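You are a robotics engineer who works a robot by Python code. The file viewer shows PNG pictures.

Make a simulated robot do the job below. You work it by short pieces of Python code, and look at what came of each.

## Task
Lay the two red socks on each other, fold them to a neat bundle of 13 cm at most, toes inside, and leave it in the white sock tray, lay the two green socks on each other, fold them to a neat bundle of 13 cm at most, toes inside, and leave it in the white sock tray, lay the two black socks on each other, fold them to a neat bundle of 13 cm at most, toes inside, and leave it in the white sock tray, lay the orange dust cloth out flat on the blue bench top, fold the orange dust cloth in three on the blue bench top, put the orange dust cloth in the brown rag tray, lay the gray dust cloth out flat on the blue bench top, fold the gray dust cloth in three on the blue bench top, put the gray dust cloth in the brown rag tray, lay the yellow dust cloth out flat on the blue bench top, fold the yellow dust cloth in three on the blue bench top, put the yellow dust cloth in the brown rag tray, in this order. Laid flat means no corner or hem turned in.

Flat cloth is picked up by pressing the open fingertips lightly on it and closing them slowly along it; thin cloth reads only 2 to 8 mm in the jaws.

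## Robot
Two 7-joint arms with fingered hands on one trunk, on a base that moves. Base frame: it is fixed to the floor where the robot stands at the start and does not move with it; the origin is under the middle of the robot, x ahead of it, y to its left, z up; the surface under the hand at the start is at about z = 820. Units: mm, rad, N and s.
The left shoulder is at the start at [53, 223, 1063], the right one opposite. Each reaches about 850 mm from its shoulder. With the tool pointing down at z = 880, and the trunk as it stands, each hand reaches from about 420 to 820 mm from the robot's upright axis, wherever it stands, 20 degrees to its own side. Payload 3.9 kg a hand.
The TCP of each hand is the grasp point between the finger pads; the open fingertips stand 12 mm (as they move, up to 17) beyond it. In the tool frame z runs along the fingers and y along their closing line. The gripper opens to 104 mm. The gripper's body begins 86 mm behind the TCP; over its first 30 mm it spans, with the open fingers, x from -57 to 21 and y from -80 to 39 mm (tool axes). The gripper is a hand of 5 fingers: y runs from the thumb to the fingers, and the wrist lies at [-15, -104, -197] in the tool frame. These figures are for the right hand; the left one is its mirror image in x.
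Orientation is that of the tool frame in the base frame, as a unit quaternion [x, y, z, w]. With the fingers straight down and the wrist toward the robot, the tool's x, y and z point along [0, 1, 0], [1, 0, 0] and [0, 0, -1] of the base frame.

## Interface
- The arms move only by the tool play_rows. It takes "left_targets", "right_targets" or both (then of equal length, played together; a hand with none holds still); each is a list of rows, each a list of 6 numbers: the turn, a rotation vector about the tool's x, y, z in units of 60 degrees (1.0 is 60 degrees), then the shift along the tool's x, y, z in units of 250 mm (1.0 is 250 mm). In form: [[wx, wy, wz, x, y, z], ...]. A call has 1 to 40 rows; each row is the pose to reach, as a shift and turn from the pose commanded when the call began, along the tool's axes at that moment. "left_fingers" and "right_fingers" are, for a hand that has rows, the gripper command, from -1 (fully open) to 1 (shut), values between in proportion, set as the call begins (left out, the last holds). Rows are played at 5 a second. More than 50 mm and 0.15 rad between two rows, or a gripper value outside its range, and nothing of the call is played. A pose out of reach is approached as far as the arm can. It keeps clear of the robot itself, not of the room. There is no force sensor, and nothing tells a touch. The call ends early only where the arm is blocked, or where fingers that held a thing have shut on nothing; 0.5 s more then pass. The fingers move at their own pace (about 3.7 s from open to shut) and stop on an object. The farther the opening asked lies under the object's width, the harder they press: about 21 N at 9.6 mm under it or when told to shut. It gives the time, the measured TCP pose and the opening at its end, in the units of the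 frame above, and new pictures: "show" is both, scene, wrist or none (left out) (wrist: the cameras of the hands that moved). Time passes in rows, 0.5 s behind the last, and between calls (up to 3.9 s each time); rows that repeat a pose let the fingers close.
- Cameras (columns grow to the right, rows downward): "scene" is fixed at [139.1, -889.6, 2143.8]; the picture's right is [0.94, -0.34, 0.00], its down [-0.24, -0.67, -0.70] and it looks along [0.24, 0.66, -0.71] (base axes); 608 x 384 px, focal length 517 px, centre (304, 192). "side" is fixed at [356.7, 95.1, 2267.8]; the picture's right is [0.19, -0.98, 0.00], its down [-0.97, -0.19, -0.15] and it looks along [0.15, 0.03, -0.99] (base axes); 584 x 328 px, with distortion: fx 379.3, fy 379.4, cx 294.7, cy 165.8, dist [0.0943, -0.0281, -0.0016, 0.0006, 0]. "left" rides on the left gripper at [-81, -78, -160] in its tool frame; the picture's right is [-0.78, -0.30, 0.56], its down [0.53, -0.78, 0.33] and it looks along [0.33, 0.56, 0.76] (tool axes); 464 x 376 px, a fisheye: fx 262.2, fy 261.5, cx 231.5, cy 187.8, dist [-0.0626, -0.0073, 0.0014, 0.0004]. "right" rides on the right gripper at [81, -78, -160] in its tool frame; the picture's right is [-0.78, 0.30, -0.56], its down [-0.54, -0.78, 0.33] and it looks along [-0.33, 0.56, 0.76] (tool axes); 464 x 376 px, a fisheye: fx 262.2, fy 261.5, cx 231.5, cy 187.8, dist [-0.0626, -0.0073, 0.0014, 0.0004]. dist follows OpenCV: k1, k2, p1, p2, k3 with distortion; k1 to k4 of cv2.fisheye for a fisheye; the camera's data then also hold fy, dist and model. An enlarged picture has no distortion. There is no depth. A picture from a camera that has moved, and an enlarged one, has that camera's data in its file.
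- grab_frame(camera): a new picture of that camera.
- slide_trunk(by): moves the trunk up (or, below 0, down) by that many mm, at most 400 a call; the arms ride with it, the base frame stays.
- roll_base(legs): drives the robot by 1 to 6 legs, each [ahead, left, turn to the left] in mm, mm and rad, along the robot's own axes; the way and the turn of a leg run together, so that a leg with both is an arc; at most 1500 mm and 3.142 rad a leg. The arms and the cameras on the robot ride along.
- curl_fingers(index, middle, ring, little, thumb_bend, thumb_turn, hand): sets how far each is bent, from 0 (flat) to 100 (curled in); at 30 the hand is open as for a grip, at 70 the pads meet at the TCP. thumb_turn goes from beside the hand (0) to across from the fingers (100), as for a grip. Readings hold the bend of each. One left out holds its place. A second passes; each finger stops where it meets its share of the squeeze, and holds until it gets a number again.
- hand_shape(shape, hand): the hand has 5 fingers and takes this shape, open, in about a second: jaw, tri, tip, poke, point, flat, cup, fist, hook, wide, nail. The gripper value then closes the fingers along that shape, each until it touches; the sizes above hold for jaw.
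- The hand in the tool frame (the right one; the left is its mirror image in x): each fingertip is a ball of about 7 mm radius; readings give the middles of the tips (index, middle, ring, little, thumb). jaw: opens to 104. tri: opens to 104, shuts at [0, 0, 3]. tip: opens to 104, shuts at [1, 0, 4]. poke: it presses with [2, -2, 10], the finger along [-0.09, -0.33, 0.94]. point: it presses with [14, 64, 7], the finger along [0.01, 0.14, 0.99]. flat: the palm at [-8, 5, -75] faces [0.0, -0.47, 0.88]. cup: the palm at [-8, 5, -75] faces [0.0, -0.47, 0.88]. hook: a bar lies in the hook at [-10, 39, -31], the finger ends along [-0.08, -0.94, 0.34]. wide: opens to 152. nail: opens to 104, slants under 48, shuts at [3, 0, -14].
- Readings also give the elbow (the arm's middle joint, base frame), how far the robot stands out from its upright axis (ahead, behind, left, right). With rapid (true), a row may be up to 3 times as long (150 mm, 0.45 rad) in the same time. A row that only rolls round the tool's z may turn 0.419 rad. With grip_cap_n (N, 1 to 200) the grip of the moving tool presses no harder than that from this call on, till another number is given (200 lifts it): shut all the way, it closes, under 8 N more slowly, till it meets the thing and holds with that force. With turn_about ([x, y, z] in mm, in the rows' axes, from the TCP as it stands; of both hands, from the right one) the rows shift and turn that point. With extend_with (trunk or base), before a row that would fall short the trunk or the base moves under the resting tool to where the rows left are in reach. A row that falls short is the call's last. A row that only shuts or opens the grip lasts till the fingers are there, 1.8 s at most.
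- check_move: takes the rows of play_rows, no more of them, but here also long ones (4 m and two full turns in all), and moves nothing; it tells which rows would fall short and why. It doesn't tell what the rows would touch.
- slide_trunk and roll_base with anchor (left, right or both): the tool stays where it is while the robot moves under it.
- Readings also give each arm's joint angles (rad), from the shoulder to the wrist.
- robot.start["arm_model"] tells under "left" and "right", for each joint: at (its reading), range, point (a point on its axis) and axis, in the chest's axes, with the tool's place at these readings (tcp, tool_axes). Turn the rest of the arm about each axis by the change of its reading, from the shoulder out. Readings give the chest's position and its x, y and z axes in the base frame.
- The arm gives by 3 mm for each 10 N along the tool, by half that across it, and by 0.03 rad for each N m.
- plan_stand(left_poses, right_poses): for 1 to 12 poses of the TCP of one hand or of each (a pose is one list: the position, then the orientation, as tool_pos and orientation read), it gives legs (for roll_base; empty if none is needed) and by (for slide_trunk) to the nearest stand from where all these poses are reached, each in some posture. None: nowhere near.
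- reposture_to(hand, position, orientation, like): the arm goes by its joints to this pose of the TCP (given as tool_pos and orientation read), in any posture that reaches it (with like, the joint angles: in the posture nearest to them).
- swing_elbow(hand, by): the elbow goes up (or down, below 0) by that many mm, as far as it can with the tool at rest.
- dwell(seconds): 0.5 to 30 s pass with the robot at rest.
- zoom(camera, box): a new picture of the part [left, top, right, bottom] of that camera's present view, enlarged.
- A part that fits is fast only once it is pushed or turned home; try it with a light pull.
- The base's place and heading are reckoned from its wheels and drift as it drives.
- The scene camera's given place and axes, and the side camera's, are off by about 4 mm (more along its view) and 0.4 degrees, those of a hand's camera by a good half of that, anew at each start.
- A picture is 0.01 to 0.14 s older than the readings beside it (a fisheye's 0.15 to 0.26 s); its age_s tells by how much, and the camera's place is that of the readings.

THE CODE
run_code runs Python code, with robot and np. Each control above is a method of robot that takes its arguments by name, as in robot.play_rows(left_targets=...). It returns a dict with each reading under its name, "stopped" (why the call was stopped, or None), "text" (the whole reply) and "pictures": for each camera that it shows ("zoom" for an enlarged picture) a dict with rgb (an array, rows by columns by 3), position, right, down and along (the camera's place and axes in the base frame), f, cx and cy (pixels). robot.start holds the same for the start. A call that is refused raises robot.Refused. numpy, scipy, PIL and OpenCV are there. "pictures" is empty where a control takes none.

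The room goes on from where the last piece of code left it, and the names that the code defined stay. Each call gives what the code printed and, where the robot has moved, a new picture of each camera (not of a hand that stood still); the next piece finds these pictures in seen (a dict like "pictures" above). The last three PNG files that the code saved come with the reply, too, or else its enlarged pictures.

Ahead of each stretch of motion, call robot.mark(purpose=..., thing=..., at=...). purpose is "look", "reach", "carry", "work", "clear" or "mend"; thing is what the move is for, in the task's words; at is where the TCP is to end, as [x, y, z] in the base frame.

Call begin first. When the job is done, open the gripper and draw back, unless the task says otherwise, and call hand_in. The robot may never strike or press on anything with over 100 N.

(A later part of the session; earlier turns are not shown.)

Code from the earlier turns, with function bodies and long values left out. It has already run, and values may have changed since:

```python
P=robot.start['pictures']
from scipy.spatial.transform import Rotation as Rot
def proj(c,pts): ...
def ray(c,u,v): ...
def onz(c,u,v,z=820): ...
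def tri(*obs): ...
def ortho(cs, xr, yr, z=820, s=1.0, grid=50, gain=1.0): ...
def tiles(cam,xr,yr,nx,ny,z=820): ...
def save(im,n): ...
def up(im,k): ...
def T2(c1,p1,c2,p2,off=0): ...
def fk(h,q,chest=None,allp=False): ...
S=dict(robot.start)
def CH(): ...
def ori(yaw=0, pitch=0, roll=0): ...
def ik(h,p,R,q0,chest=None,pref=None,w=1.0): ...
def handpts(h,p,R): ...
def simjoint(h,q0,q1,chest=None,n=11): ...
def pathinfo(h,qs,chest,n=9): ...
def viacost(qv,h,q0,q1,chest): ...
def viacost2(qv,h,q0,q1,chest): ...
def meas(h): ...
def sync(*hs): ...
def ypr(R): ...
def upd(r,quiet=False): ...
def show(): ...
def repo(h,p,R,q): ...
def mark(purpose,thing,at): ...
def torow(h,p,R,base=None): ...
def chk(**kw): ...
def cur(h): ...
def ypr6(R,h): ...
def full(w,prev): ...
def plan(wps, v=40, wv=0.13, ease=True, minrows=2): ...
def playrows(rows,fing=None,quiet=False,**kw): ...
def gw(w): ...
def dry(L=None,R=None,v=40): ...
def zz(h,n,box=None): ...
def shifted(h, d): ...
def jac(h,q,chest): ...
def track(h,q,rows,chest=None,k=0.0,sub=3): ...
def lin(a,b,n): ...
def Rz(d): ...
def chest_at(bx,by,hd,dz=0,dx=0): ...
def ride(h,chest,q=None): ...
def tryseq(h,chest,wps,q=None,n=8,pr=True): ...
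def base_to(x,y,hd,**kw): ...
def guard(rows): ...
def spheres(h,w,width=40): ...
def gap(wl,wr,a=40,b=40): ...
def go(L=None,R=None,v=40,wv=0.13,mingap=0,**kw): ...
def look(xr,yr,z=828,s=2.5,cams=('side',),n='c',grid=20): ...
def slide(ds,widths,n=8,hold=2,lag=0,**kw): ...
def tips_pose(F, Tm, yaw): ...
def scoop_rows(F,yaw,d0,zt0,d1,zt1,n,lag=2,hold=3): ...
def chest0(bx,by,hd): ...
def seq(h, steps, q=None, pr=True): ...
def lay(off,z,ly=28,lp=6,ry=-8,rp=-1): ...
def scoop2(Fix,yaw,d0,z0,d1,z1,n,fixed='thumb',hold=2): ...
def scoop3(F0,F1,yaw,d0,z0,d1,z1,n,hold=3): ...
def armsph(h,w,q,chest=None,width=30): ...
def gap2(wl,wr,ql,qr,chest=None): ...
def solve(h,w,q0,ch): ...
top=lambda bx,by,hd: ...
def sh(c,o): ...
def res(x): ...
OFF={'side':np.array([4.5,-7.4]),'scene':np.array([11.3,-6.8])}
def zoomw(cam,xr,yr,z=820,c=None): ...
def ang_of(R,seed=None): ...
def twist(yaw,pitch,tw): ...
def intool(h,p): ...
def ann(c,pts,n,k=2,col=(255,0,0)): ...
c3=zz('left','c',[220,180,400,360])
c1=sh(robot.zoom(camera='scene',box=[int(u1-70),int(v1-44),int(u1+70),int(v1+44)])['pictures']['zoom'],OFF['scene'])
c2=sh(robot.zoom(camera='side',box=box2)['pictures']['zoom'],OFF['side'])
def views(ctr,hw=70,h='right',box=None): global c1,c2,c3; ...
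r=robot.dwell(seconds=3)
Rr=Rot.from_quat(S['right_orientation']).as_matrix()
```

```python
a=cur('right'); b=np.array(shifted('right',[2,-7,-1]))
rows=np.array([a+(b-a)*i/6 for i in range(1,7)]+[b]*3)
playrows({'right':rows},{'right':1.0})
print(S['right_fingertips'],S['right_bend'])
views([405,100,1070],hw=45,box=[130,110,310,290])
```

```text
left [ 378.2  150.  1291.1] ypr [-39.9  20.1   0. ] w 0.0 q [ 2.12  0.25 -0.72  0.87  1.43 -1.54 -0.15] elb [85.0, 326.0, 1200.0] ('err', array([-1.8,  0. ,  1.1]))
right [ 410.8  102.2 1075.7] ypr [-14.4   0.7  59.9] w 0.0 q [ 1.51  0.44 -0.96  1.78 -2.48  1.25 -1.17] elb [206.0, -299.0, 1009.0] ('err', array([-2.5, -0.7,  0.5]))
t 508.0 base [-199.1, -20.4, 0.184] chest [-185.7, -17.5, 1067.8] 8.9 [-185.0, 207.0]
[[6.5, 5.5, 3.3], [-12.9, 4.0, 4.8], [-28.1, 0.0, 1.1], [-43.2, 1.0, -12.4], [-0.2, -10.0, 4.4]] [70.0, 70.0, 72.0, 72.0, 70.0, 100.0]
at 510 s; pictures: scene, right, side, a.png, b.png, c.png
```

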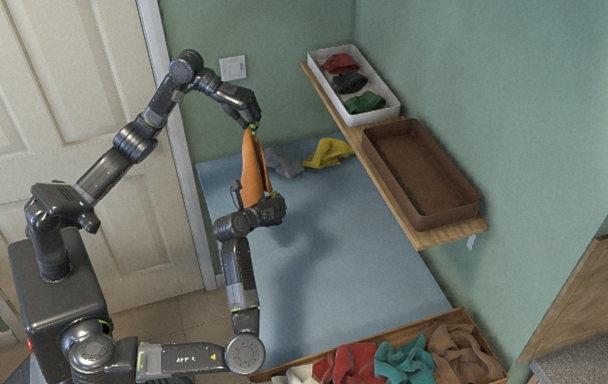

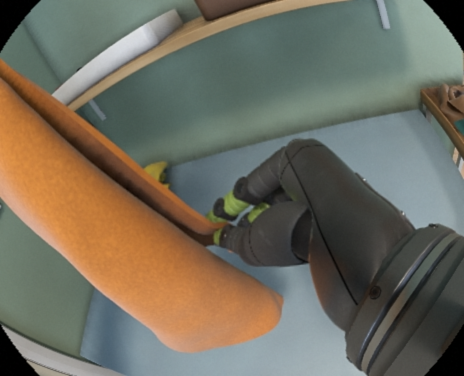

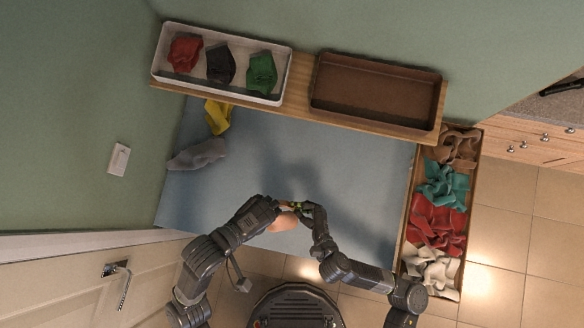

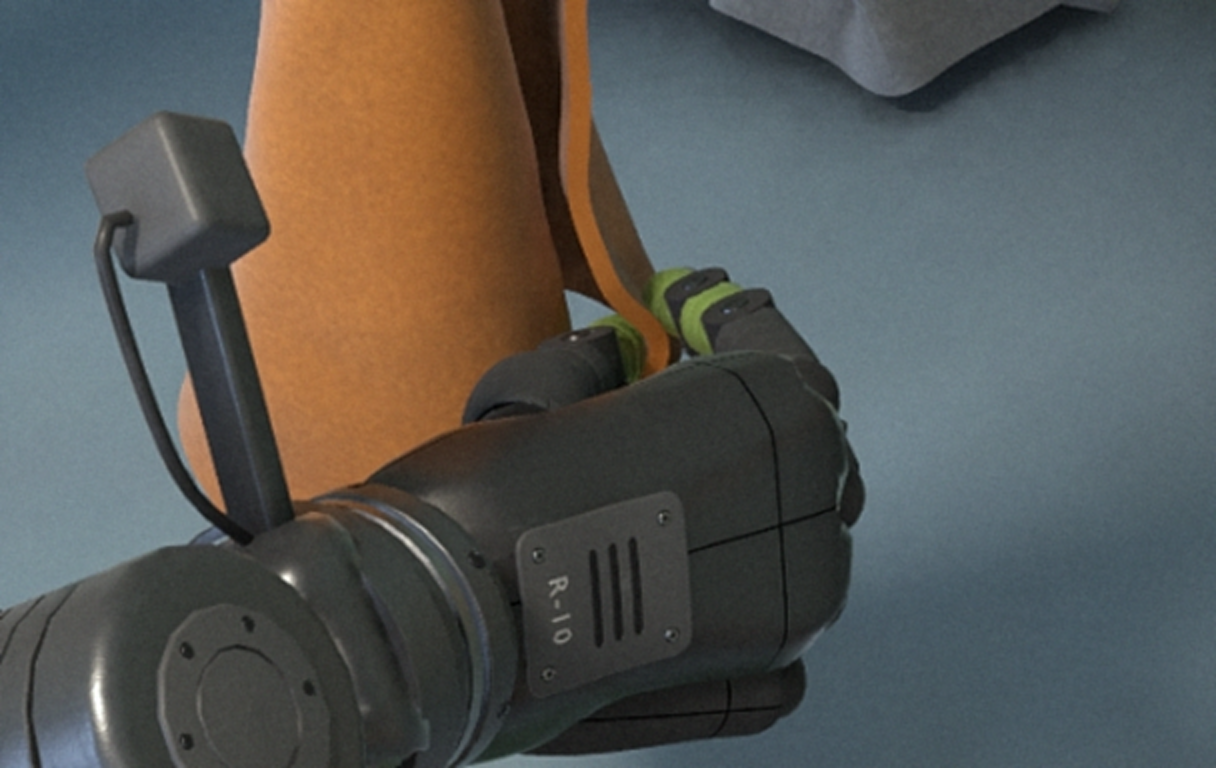

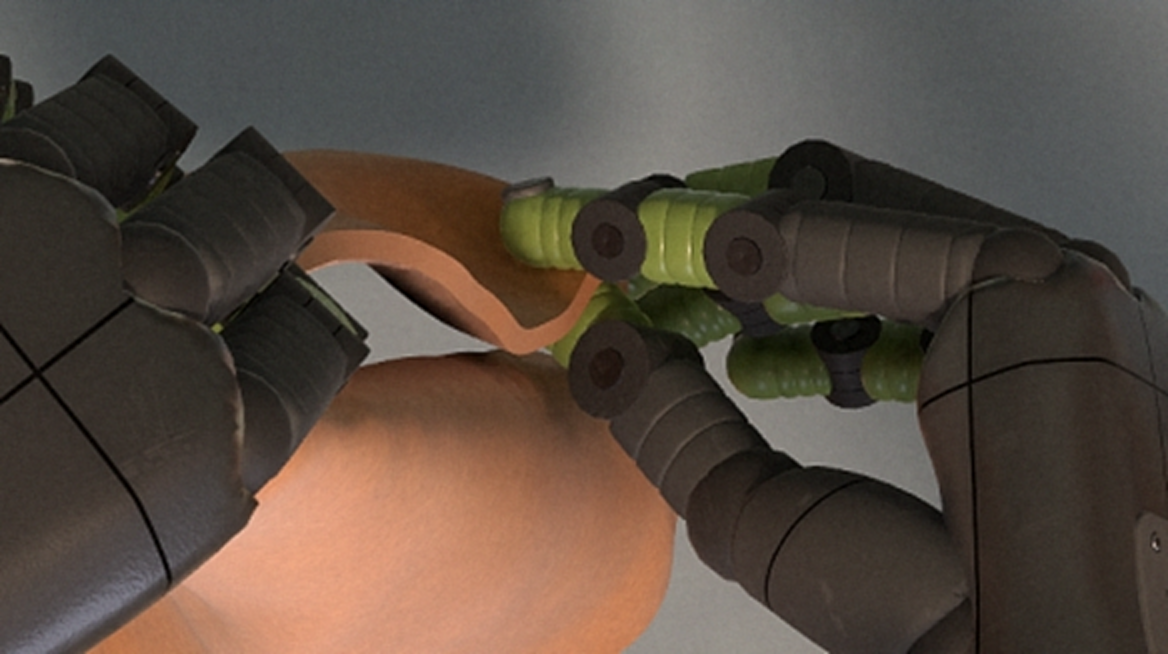

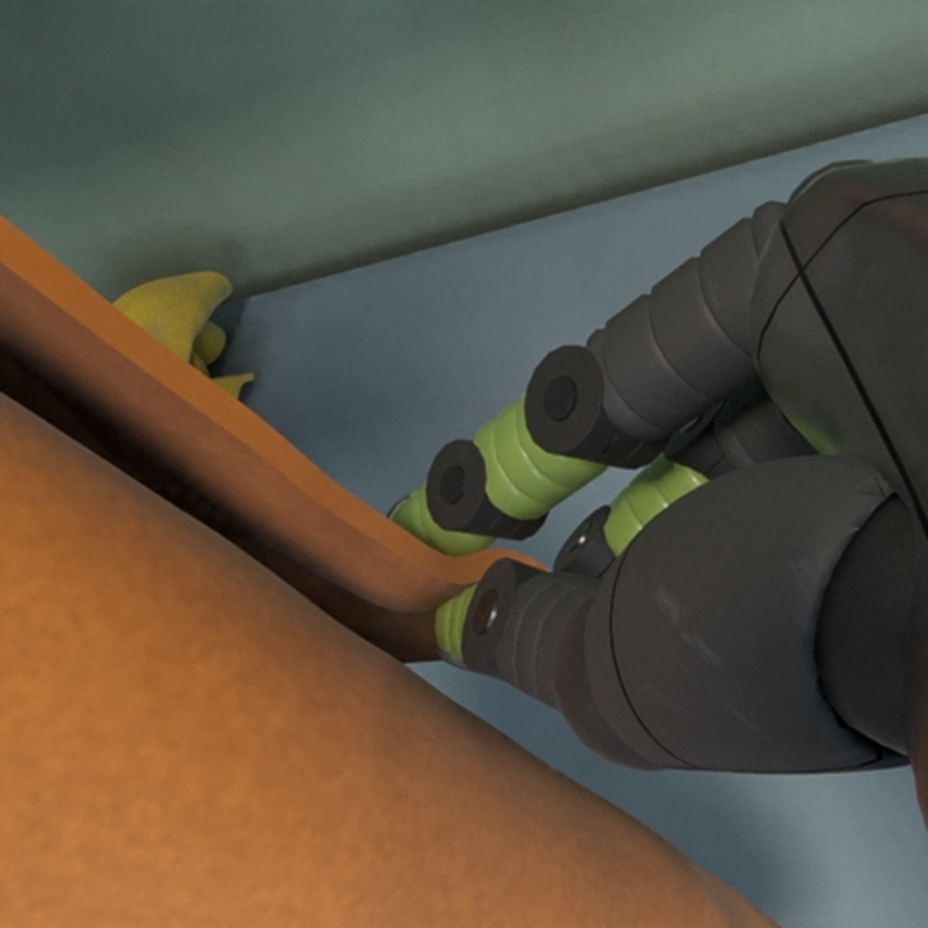

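```python
print(S['stands out'])
mark('work','orange dust cloth',[385,125,1150])
L=[];R=[]
a0=cur('left'); b0=cur('right')
for s in (0.25,0.5,0.75,1):
    m=(a0[:3]+b0[:3])/2*(1-s)+np.array([385,15,1150])*s
    el=np.radians(75*(1-s)); d=np.array([-0.15*(1-s),np.cos(el),np.sin(el)]); d/=np.linalg.norm(d); D=218
    L.append([*(m+d*D/2),-40-22*s,20-5*s,0]); R.append([*(m-d*D/2),-15+15*s,0,60-55*s])
print(np.round(L),np.round(R))
ql=tryseq('left',CH(),L); qr=tryseq('right',CH(),R)
go(L=L,R=R,v=20,wv=0.08,hold=2,mingap=30)
views([385,15,1030],hw=90,h=None)
```

```text
[650.0, 420.0, 370.0, 420.0]
[[ 382.  159. 1265.  -46.   19.    0.]
 [ 383.  157. 1232.  -51.   18.    0.]
 [ 384.  146. 1193.  -56.   16.    0.]
 [ 385.  124. 1150.  -62.   15.    0.]] [[ 406.   38. 1084.  -11.    0.   46.]
 [ 399.  -15. 1100.   -8.    0.   32.]
 [ 392.  -60. 1123.   -4.    0.   19.]
 [ 385.  -94. 1150.    0.    0.    5.]]
  left [ 382.  159. 1265.  -46.   19.    0.] q [ 2.06  0.26 -0.7   0.85  1.48 -1.57 -0.27] elb [  93.  331. 1183.] ymax 331.0 zmin 1183.0 wr [ 278.  285. 1418.] err 0
  left [ 383.  157. 1232.  -51.   18.    0.] q [ 1.99  0.27 -0.69  0.88  1.53 -1.58 -0.35] elb [  99.  335. 1162.] ymax 335.0 zmin 1162.0 wr [ 294.  290. 1389.] err 0
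  left [ 384.  146. 1193.  -56.   16.    0.] q [ 1.91  0.27 -0.68  0.93  1.56 -1.59 -0.42] elb [ 106.  336. 1136.] ymax 336.0 zmin 1136.0 wr [ 311.  284. 1353.] err 0
  left [ 385.  124. 1150.  -62.   15.    0.] q [ 1.82  0.25 -0.69  0.98  1.58 -1.57 -0.48] elb [ 114.  331. 1109.] ymax 336.0 zmin 1109.0 wr [ 327.  265. 1314.] err 0
  right [ 406.   38. 1084.  -11.    0.   46.] q [ 1.62  0.55 -0.95  1.76 -2.21  1.39 -1.44] elb [ 204. -335. 1044.] ymax -305.0 zmin 1012.0 wr [ 274.  -91. 1210.] err 0
  right [ 399.  -15. 1100.   -8.    0.   32.] q [ 1.75  0.6  -0.96  1.69 -2.03  1.56 -1.69] elb [ 198. -350. 1080.] ymax -337.0 zmin 1049.0 wr [ 280. -119. 1258.] err 0
  right [ 392.  -60. 1123.   -4.    0.   19.] q [ 1.89  0.6  -0.99  1.59 -1.95  1.73 -1.93] elb [ 193. -351. 1117.] ymax -351.0 zmin 1085.0 wr [ 283. -131. 1305.] err 0
  right [ 385.  -94. 1150.    0.    0.    5.] q [ 2.02  0.56 -1.06  1.48 -1.94  1.87 -2.16] elb [ 188. -342. 1153.] ymax -342.0 zmin 1122.0 wr [ 281. -126. 1345.] err 0
left [ 383.6  124.  1151.4] ypr [-61.9  15.1  -0.1] w 0.0 q [ 1.83  0.26 -0.7   0.99  1.59 -1.57 -0.47] elb [110.0, 334.0, 1111.0] ('err', array([-1.4,  0. ,  1.4]))
right [ 382.4  -94.9 1151.4] ypr [0.3 0.3 4.8] w 0.0 q [ 2.09  0.6  -1.18  1.5  -1.86  1.8  -2.14] elb [174.0, -352.0, 1171.0] ('err', array([-2.6, -0.9,  1.4]))
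t 514.0 base [-199.1, -20.4, 0.184] chest [-185.8, -18.0, 1068.2] 8.8 [-185.0, 207.0]
at 515 s; pictures: scene, right, left, side, a.png, b.png
```

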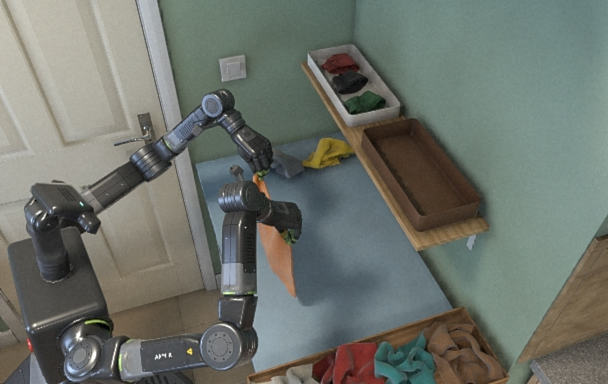

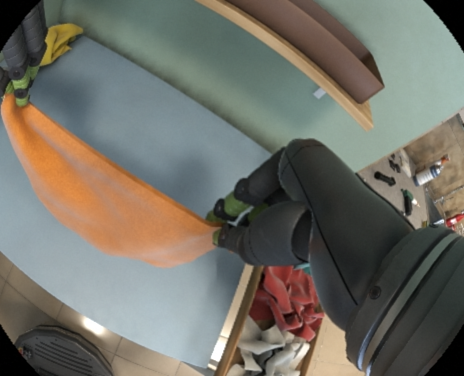

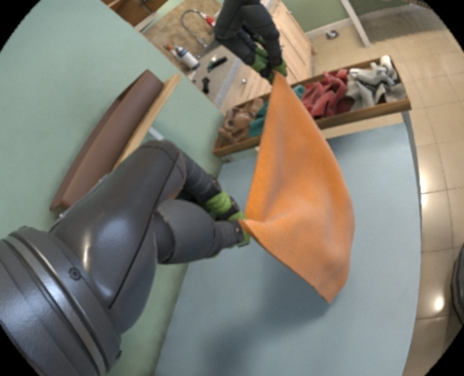

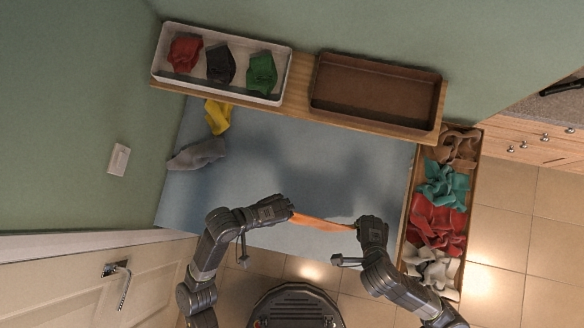

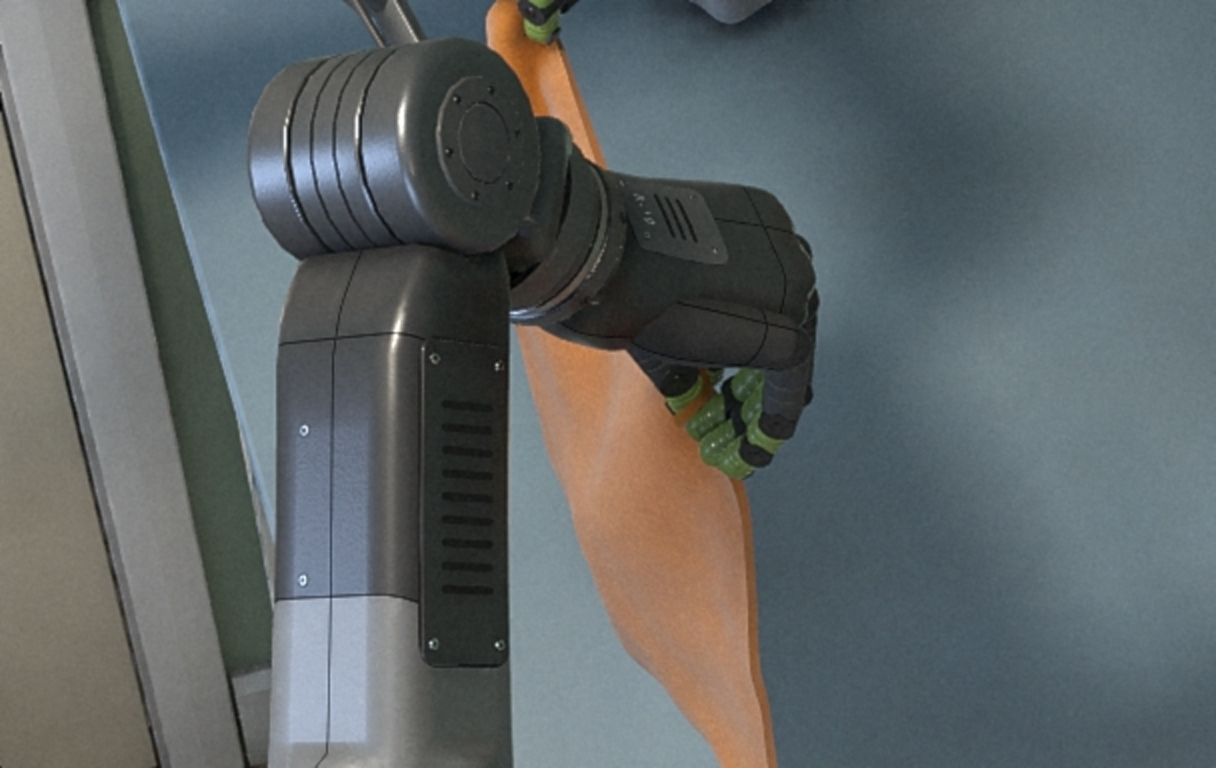

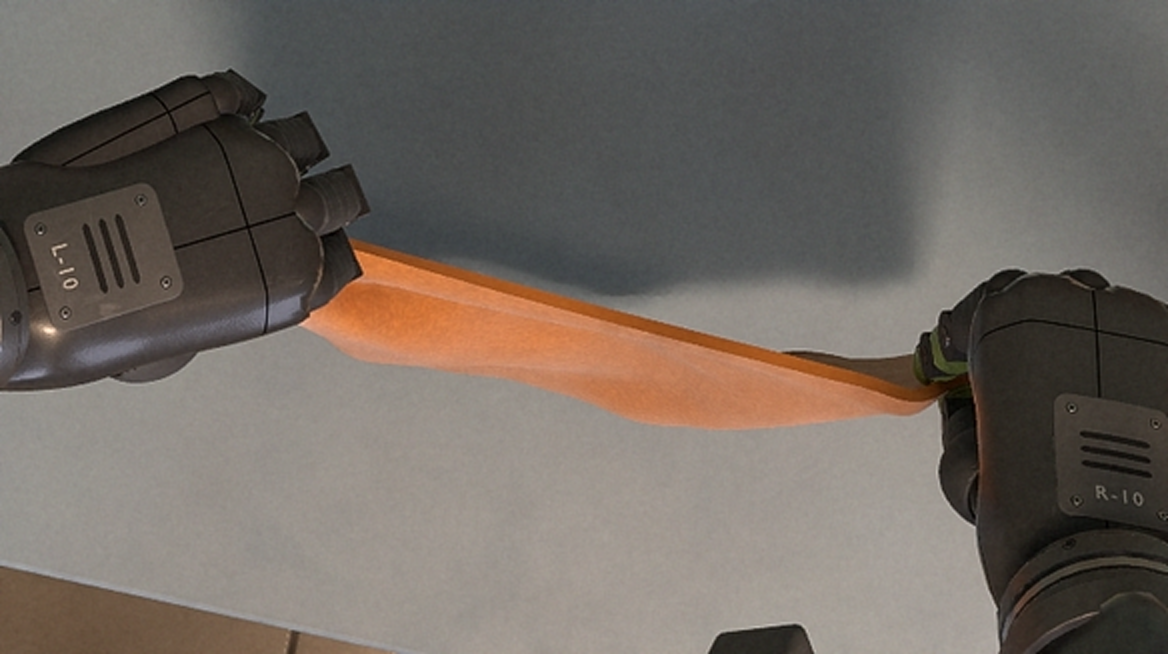

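```python
gs=sh(seen['scene'],OFF['scene'])
for z in (900,880,860,840): print(z,onz(gs,296,297,z).round(),onz(seen['left'],330,303,z).round())
ch=chest0(-30,0,0)
ql=S['left_joint angles']; qr=S['right_joint angles']
for s in np.linspace(0,1,8)[1:]:
    c=chest0(-199+169*s,-20+20*s,10.5*(1-s)); ql=solve('left',cur('left'),ql,c); qr=solve('right',cur('right'),qr,c)
print(ql.round(2),qr.round(2))
ql2=tryseq('left',ch,[[385,124,1100,-62,15,0],[500,124,930,-68,15,0],[640,124,840,-75,20,0]],ql)
qr2=tryseq('right',ch,[[385,-94,1100,0,0,5],[500,-94,930,0,-10,0],[640,-94,840,0,-20,0]],qr)
```

```text
900 [ 406. -129.  900.] [390. 132. 900.]
880 [ 410. -117.  880.] [397. 129. 880.]
860 [ 414. -105.  860.] [404. 126. 860.]
840 [418. -92. 840.] [411. 123. 840.]
[ 1.65  0.72 -0.51  1.92  1.75 -1.64  0.18] [ 2.15  0.56 -1.05  1.93 -1.6   1.94 -1.78]
  left [ 385.  124. 1100.  -62.   15.    0.] q [ 1.5   0.78 -0.5   2.04  1.71 -1.56  0.16] elb [ 265.  444. 1027.] ymax 444.0 zmin 1027.0 wr [ 327.  265. 1263.] err 0
  left [500. 124. 930. -68.  15.   0.] q [ 1.14  0.7  -0.6   1.75  1.55 -1.32 -0.41] elb [250. 424. 934.] ymax 444.0 zmin 934.0 wr [ 457.  270. 1094.] err 0
  left [640. 124. 840. -75.  20.   0.] q [ 1.28  0.36 -0.64  0.82  1.64 -1.33 -1.16] elb [314. 326. 945.] ymax 416.0 zmin 925.0 wr [612. 288. 990.] err 0
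  right [ 385.  -94. 1100.    0.    0.    5.] q [ 2.05  0.61 -1.09  2.06 -1.66  1.89 -1.71] elb [ 287. -398. 1161.] ymax -387.0 zmin 1161.0 wr [ 281. -126. 1295.] err 0
  right [500. -94. 930.   0. -10.   0.] q [ 1.74  0.55 -1.34  1.78 -1.95  1.63 -1.97] elb [ 315. -380. 1072.] ymax -380.0 zmin 1072.0 wr [ 431. -109. 1142.] err 0
  right [640. -94. 840.   0. -20.   0.] q [ 1.65  0.19 -1.4   0.81 -1.91  1.4  -2.52] elb [ 351. -267. 1043.] ymax -267.0 zmin 1043.0 wr [ 609. -109. 1061.] err 0
at 515 s; pictures: none, as the robot has not moved
```

```python
L=[[280,124,1150,-60,15,0],[185,124,1110,-58,15,0],[185,124,1050,-58,15,0],[300,124,1000,-62,15,0],[440,124,935,-66,15,0]]
R=[[280,-94,1150,0,0,5],[185,-94,1110,0,0,5],[185,-94,1050,0,0,5],[300,-94,1000,0,0,3],[440,-94,935,0,-5,0]]
ql=tryseq('left',CH(),L); qr=tryseq('right',CH(),R)
for s in np.linspace(0,1,8)[1:]:
    c=chest0(-199+169*s,-20+20*s,10.5*(1-s)); ql=solve('left',L[-1],ql,c); qr=solve('right',R[-1],qr,c)
print(ql.round(2),qr.round(2), jac('left',ql,c)[2][3].round())
```

```text
left [ 280.  124. 1150.  -60.   15.    0.] q [ 1.7   0.46 -0.64  1.55  1.65 -1.59 -0.1 ] elb [  84.  392. 1073.] ymax 392.0 zmin 1073.0 wr [ 217.  263. 1314.] err 0
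  left [ 185.  124. 1110.  -58.   15.    0.] q [ 1.56  0.63 -0.56  2.    1.7  -1.56  0.17] elb [  46.  437. 1037.] ymax 437.0 zmin 1037.0 wr [ 117.  261. 1273.] err 0
  left [ 185.  124. 1050.  -58.   15.    0.] q [ 1.39  0.69 -0.57  2.12  1.63 -1.47  0.13] elb [ 24. 449. 995.] ymax 449.0 zmin 995.0 wr [ 117.  261. 1213.] err 0
  left [ 300.  124. 1000.  -62.   15.    0.] q [ 1.35  0.54 -0.68  1.71  1.54 -1.4  -0.26] elb [ 55. 409. 973.] ymax 445.0 zmin 973.0 wr [ 242.  265. 1164.] err 0
  left [440. 124. 935. -66.  15.   0.] q [ 1.47  0.23 -0.74  0.92  1.55 -1.35 -0.84] elb [112. 324. 996.] ymax 401.0 zmin 972.0 wr [ 392.  269. 1099.] err 0
  right [ 280.  -94. 1150.    0.    0.    5.] q [ 2.13  0.67 -1.1   1.84 -1.7   1.96 -1.85] elb [ 165. -377. 1175.] ymax -358.0 zmin 1170.0 wr [ 176. -126. 1345.] err 0
  right [ 185.  -94. 1110.    0.    0.    5.] q [ 2.15  0.71 -1.05  2.19 -1.5   2.01 -1.51] elb [ 156. -390. 1177.] ymax -379.0 zmin 1172.0 wr [  81. -126. 1305.] err 0
  right [ 185.  -94. 1050.    0.    0.    5.] q [ 2.04  0.76 -1.11  2.34 -1.6   1.94 -1.43] elb [ 161. -401. 1147.] ymax -392.0 zmin 1147.0 wr [  81. -126. 1245.] err 0
  right [ 300.  -94. 1000.    0.    0.    3.] q [ 1.87  0.79 -1.27  2.09 -1.93  1.75 -1.74] elb [ 168. -406. 1102.] ymax -403.0 zmin 1102.0 wr [ 196. -119. 1196.] err 0
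  right [440. -94. 935.   0.  -5.   0.] q [ 1.76  0.63 -1.38  1.52 -2.04  1.51 -2.11] elb [ 195. -359. 1075.] ymax -359.0 zmin 1075.0 wr [ 353. -109. 1141.] err 0
[ 1.06  0.83 -0.57  2.02  1.54 -1.27 -0.22] [ 1.77  0.63 -1.35  2.07 -1.98  1.69 -1.76] [218. 455. 935.]
at 515 s; pictures: none, as the robot has not moved
```

```python
mark('work','orange dust cloth',[440,124,935])
L=[[270,124,1148,-60,15,0],[195,124,1125,-58,15,0],[190,124,1060,-58,15,0],[300,124,1000,-62,15,0],[440,124,935,-66,15,0]]
R=[[270,-94,1148,0,0,5],[195,-94,1125,0,0,5],[190,-94,1060,0,0,5],[300,-94,1000,0,0,3],[440,-94,935,0,-5,0]]
go(L=L,R=R,v=[26,18,18,22,22],mingap=30)
views([350,15,880],hw=90,h=None)
```

```text
left [438.9 124.2 935.8] ypr [-66.   14.7   0.2] w 0.0 q [ 1.47  0.23 -0.73  0.93  1.52 -1.36 -0.82] elb [110.0, 324.9, 994.0] ('err', array([-1.1,  0.2,  0.8]))
right [437.6 -94.6 936.3] ypr [-0.  -4.9 -0. ] w 0.0 q [ 1.96  0.65 -1.67  1.54 -1.88  1.36 -2.04] elb [183.0, -364.0, 1124.0] ('err', array([-2.4, -0.6,  1.3]))
t 521.2 base [-199.1, -20.4, 0.184] chest [-185.0, -18.0, 1067.1] 8.9 [-185.0, 207.0]
at 522 s; pictures: scene, right, left, side, a.png, b.png
```

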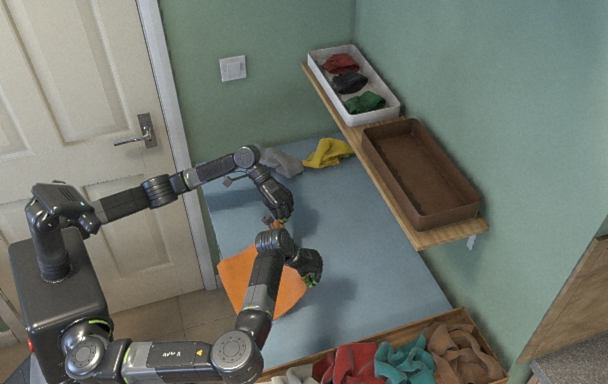

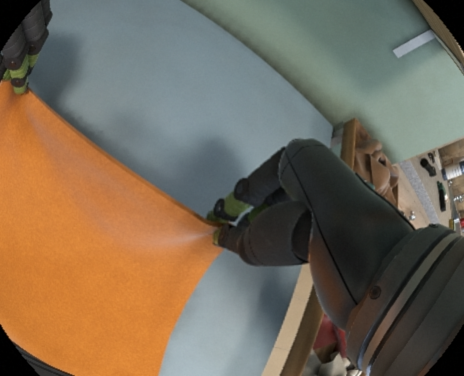

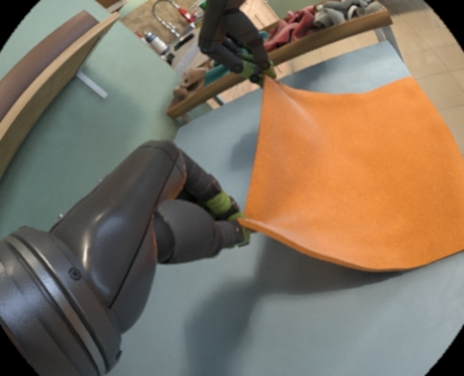

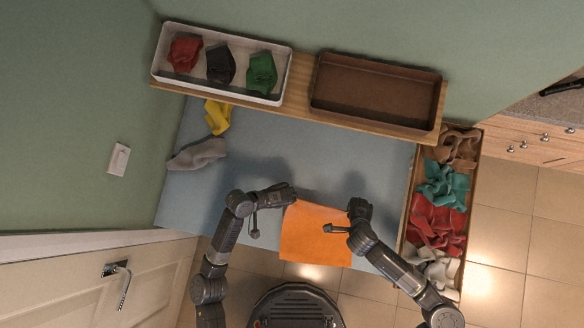

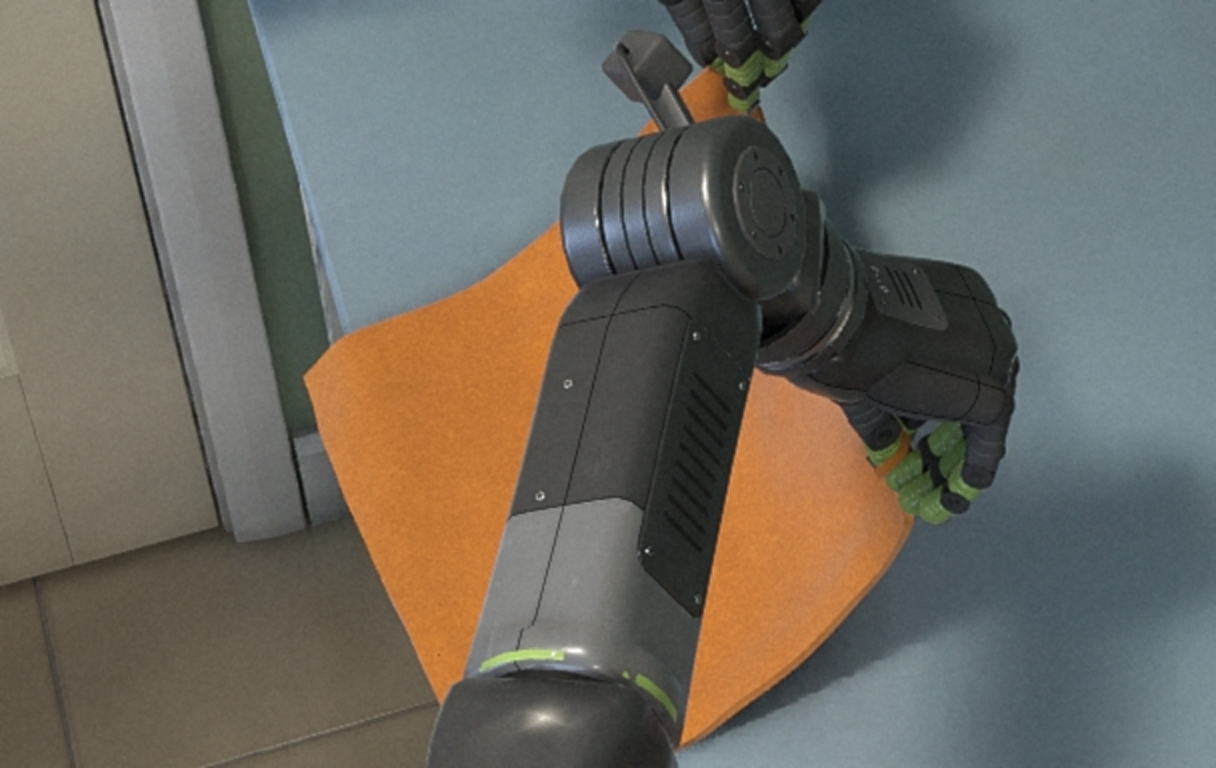

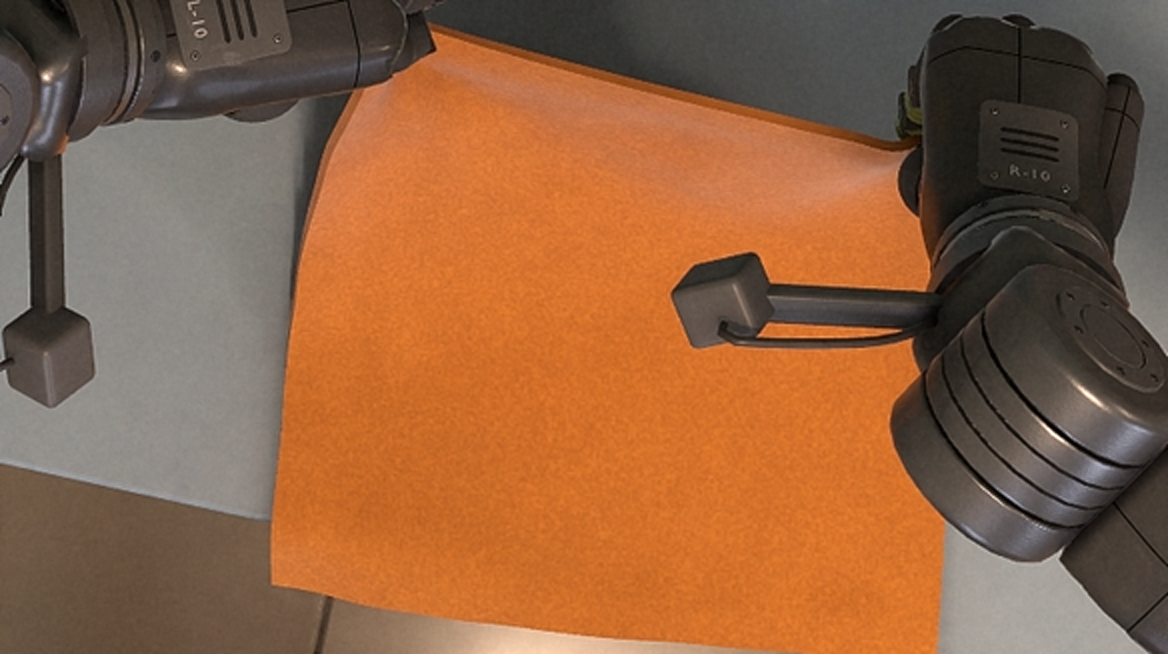

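```python
keep={h:cur(h).copy() for h in ('left','right')}
base_to(-30,0,0,anchor='both')
print(cur('left').round(1),cur('right').round(1))
```

```text
left [438.1 125.6 936.7] ypr [-65.9  14.9  -0.2] w 0.0 q [ 1.06  0.83 -0.57  2.01  1.54 -1.28 -0.22] elb [214.0, 455.0, 937.0] ('err', array([0., 0., 0.]))
right [437.8 -93.7 936.5] ypr [-0.1 -4.7 -0. ] w 0.0 q [ 2.    0.64 -1.63  2.06 -1.88  1.48 -1.7 ] elb [281.0, -405.0, 1141.0] ('err', array([0., 0., 0.]))
t 525.6 base [-29.8, -1.0, -0.005] chest [-18.4, 0.1, 1070.2] 8.6 [-188.0, 204.0]
[ 4.381e+02  1.256e+02  9.367e+02 -6.590e+01  1.490e+01 -2.000e-01] [ 4.378e+02 -9.370e+01  9.365e+02 -1.000e-01 -4.700e+00 -0.000e+00]
at 526 s; pictures: scene, side
```

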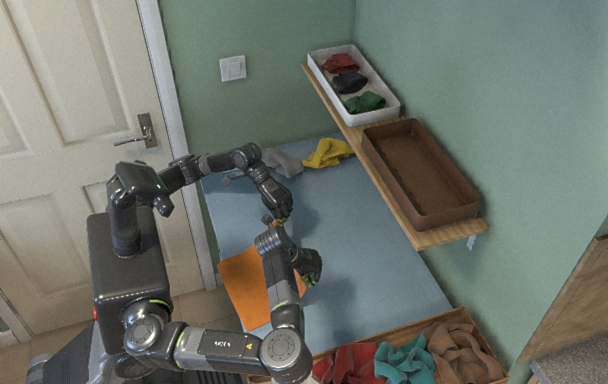

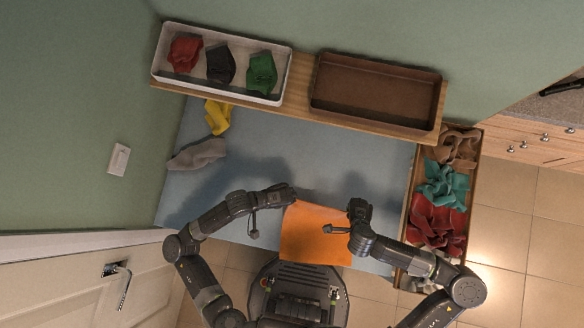

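```python
mark('work','orange dust cloth',[650,123,843])
go(L=[[530,124,885,-70,17,0],[610,123,852,-74,20,0],[650,123,843,-75,20,0]],R=[[530,-94,885,0,-12,0],[610,-93,852,0,-18,0],[650,-93,843,0,-20,0]],v=[20,18,14],mingap=30)
look((320,720),(-180,200),z=825,s=2,cams=('side','scene'),n='a'); zz('left','b'); zz('right','c')
```

```text
left [650.  120.9 843.8] ypr [-75.2  20.1   0.3] w 0.0 q [ 1.33  0.32 -0.63  0.71  1.63 -1.34 -1.22] elb [318.0, 312.0, 960.0] ('err', array([ 0. , -2.1,  0.8]))
right [650.2 -93.  842.8] ypr [ -0.1 -19.8   0.1] w 0.0 q [ 1.74  0.13 -1.62  0.67 -1.68  1.3  -2.58] elb [345.0, -247.0, 1070.0] ('err', array([ 0.2,  0. , -0.2]))
t 529.9 base [-29.9, -1.0, -0.005] chest [-16.8, 0.2, 1070.1] 8.7 [-188.0, 204.0]
at 530 s; pictures: scene, right, left, side, a.png, b.png, c.png
```

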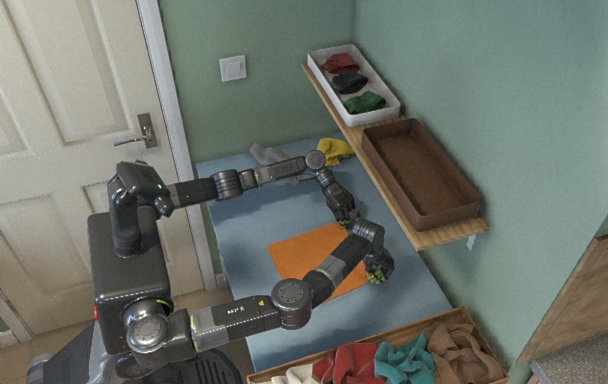

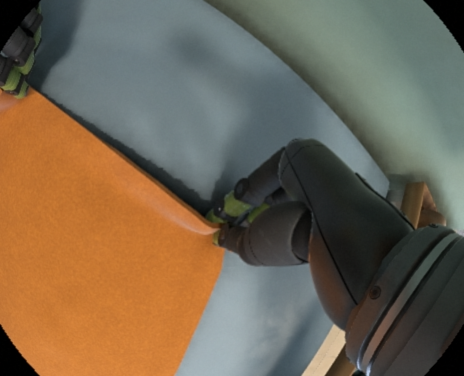

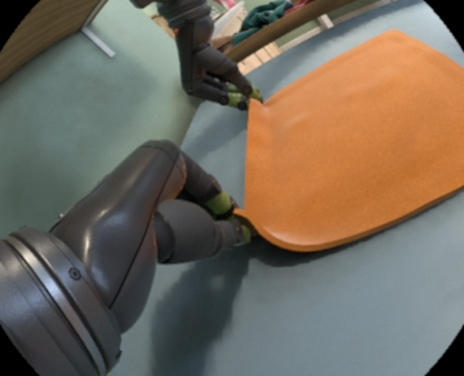

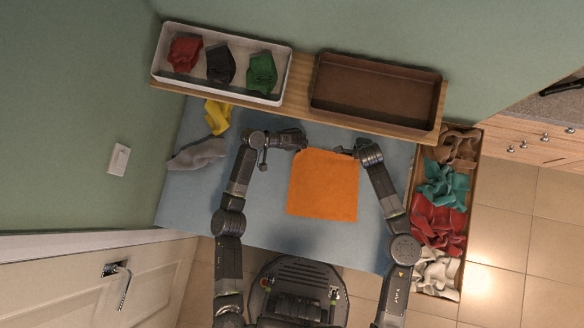

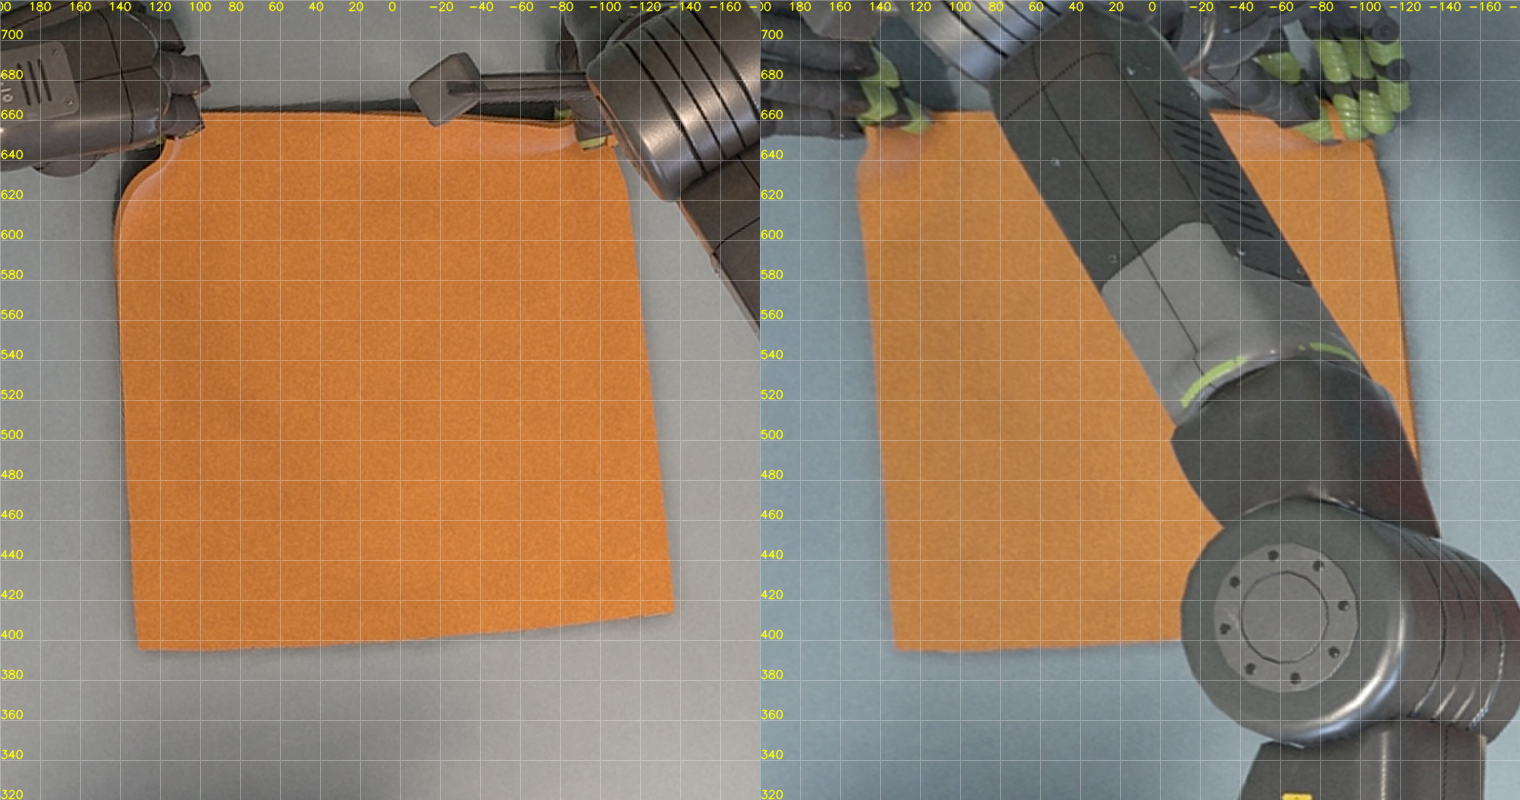

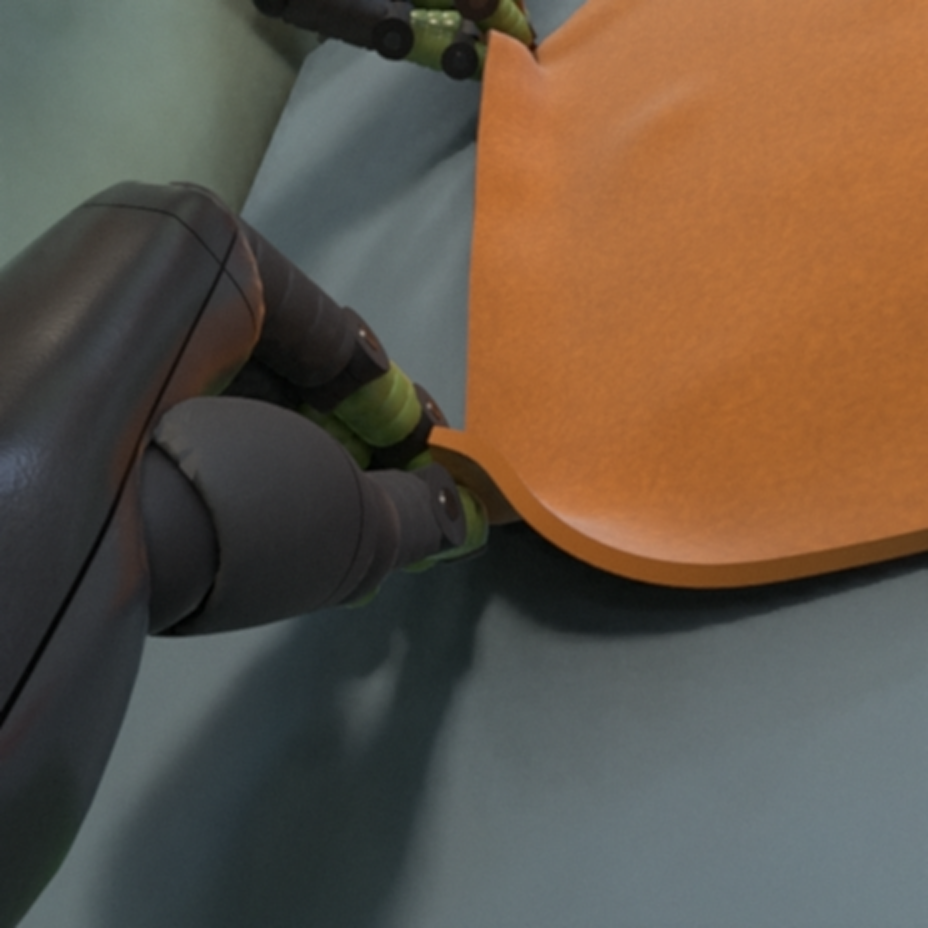

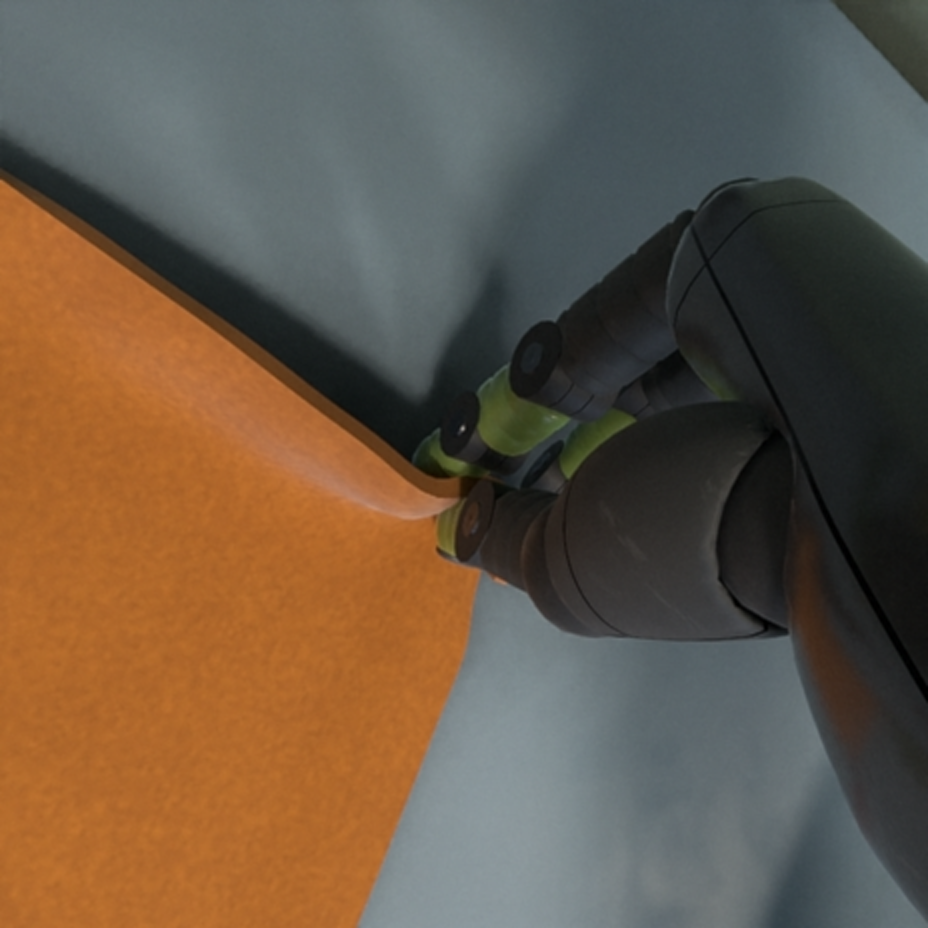

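```python
mark('clear','orange dust cloth',[560,130,900])
go(L=[[654,140,845,-75,20,0],[655,152,862,-73,18,0]],R=[[664,-98,843,0,-19,0],[668,-101,862,0,-15,0]],v=4,wl=36,wr=36,quiet=True)
go(L=[[630,160,900,-60,12,0],[500,150,915,-30,6,0]],R=[[640,-115,900,0,-8,0],[500,-130,915,2,0,0]],v=[20,30],wv=0.11,wl=42,wr=42,mingap=20)
look((350,730),(-180,200),z=825,s=2,cams=('side','scene'),n='a')
```

```text
left [499.9 147.6 915. ] ypr [-29.9   6.2   0.1] w 41.6 q [ 1.2   0.77 -0.78  1.99  1.03 -1.4   0.44] elb [242.0, 439.0, 956.0] ('err', array([-0.1, -2.4,  0. ]))
right [ 499.4 -131.2  915. ] ypr [ 1.9  0.2 -0.1] w 42.2 q [ 1.96  0.72 -1.7   1.96 -2.02  1.31 -1.86] elb [269.0, -426.0, 1122.0] ('err', array([-0.6, -1.2,  0. ]))
t 535.2 base [-29.9, -1.0, -0.005] chest [-18.3, -0.2, 1069.8] 8.7 [-188.0, 204.0]
at 535 s; pictures: scene, right, left, side, a.png
```

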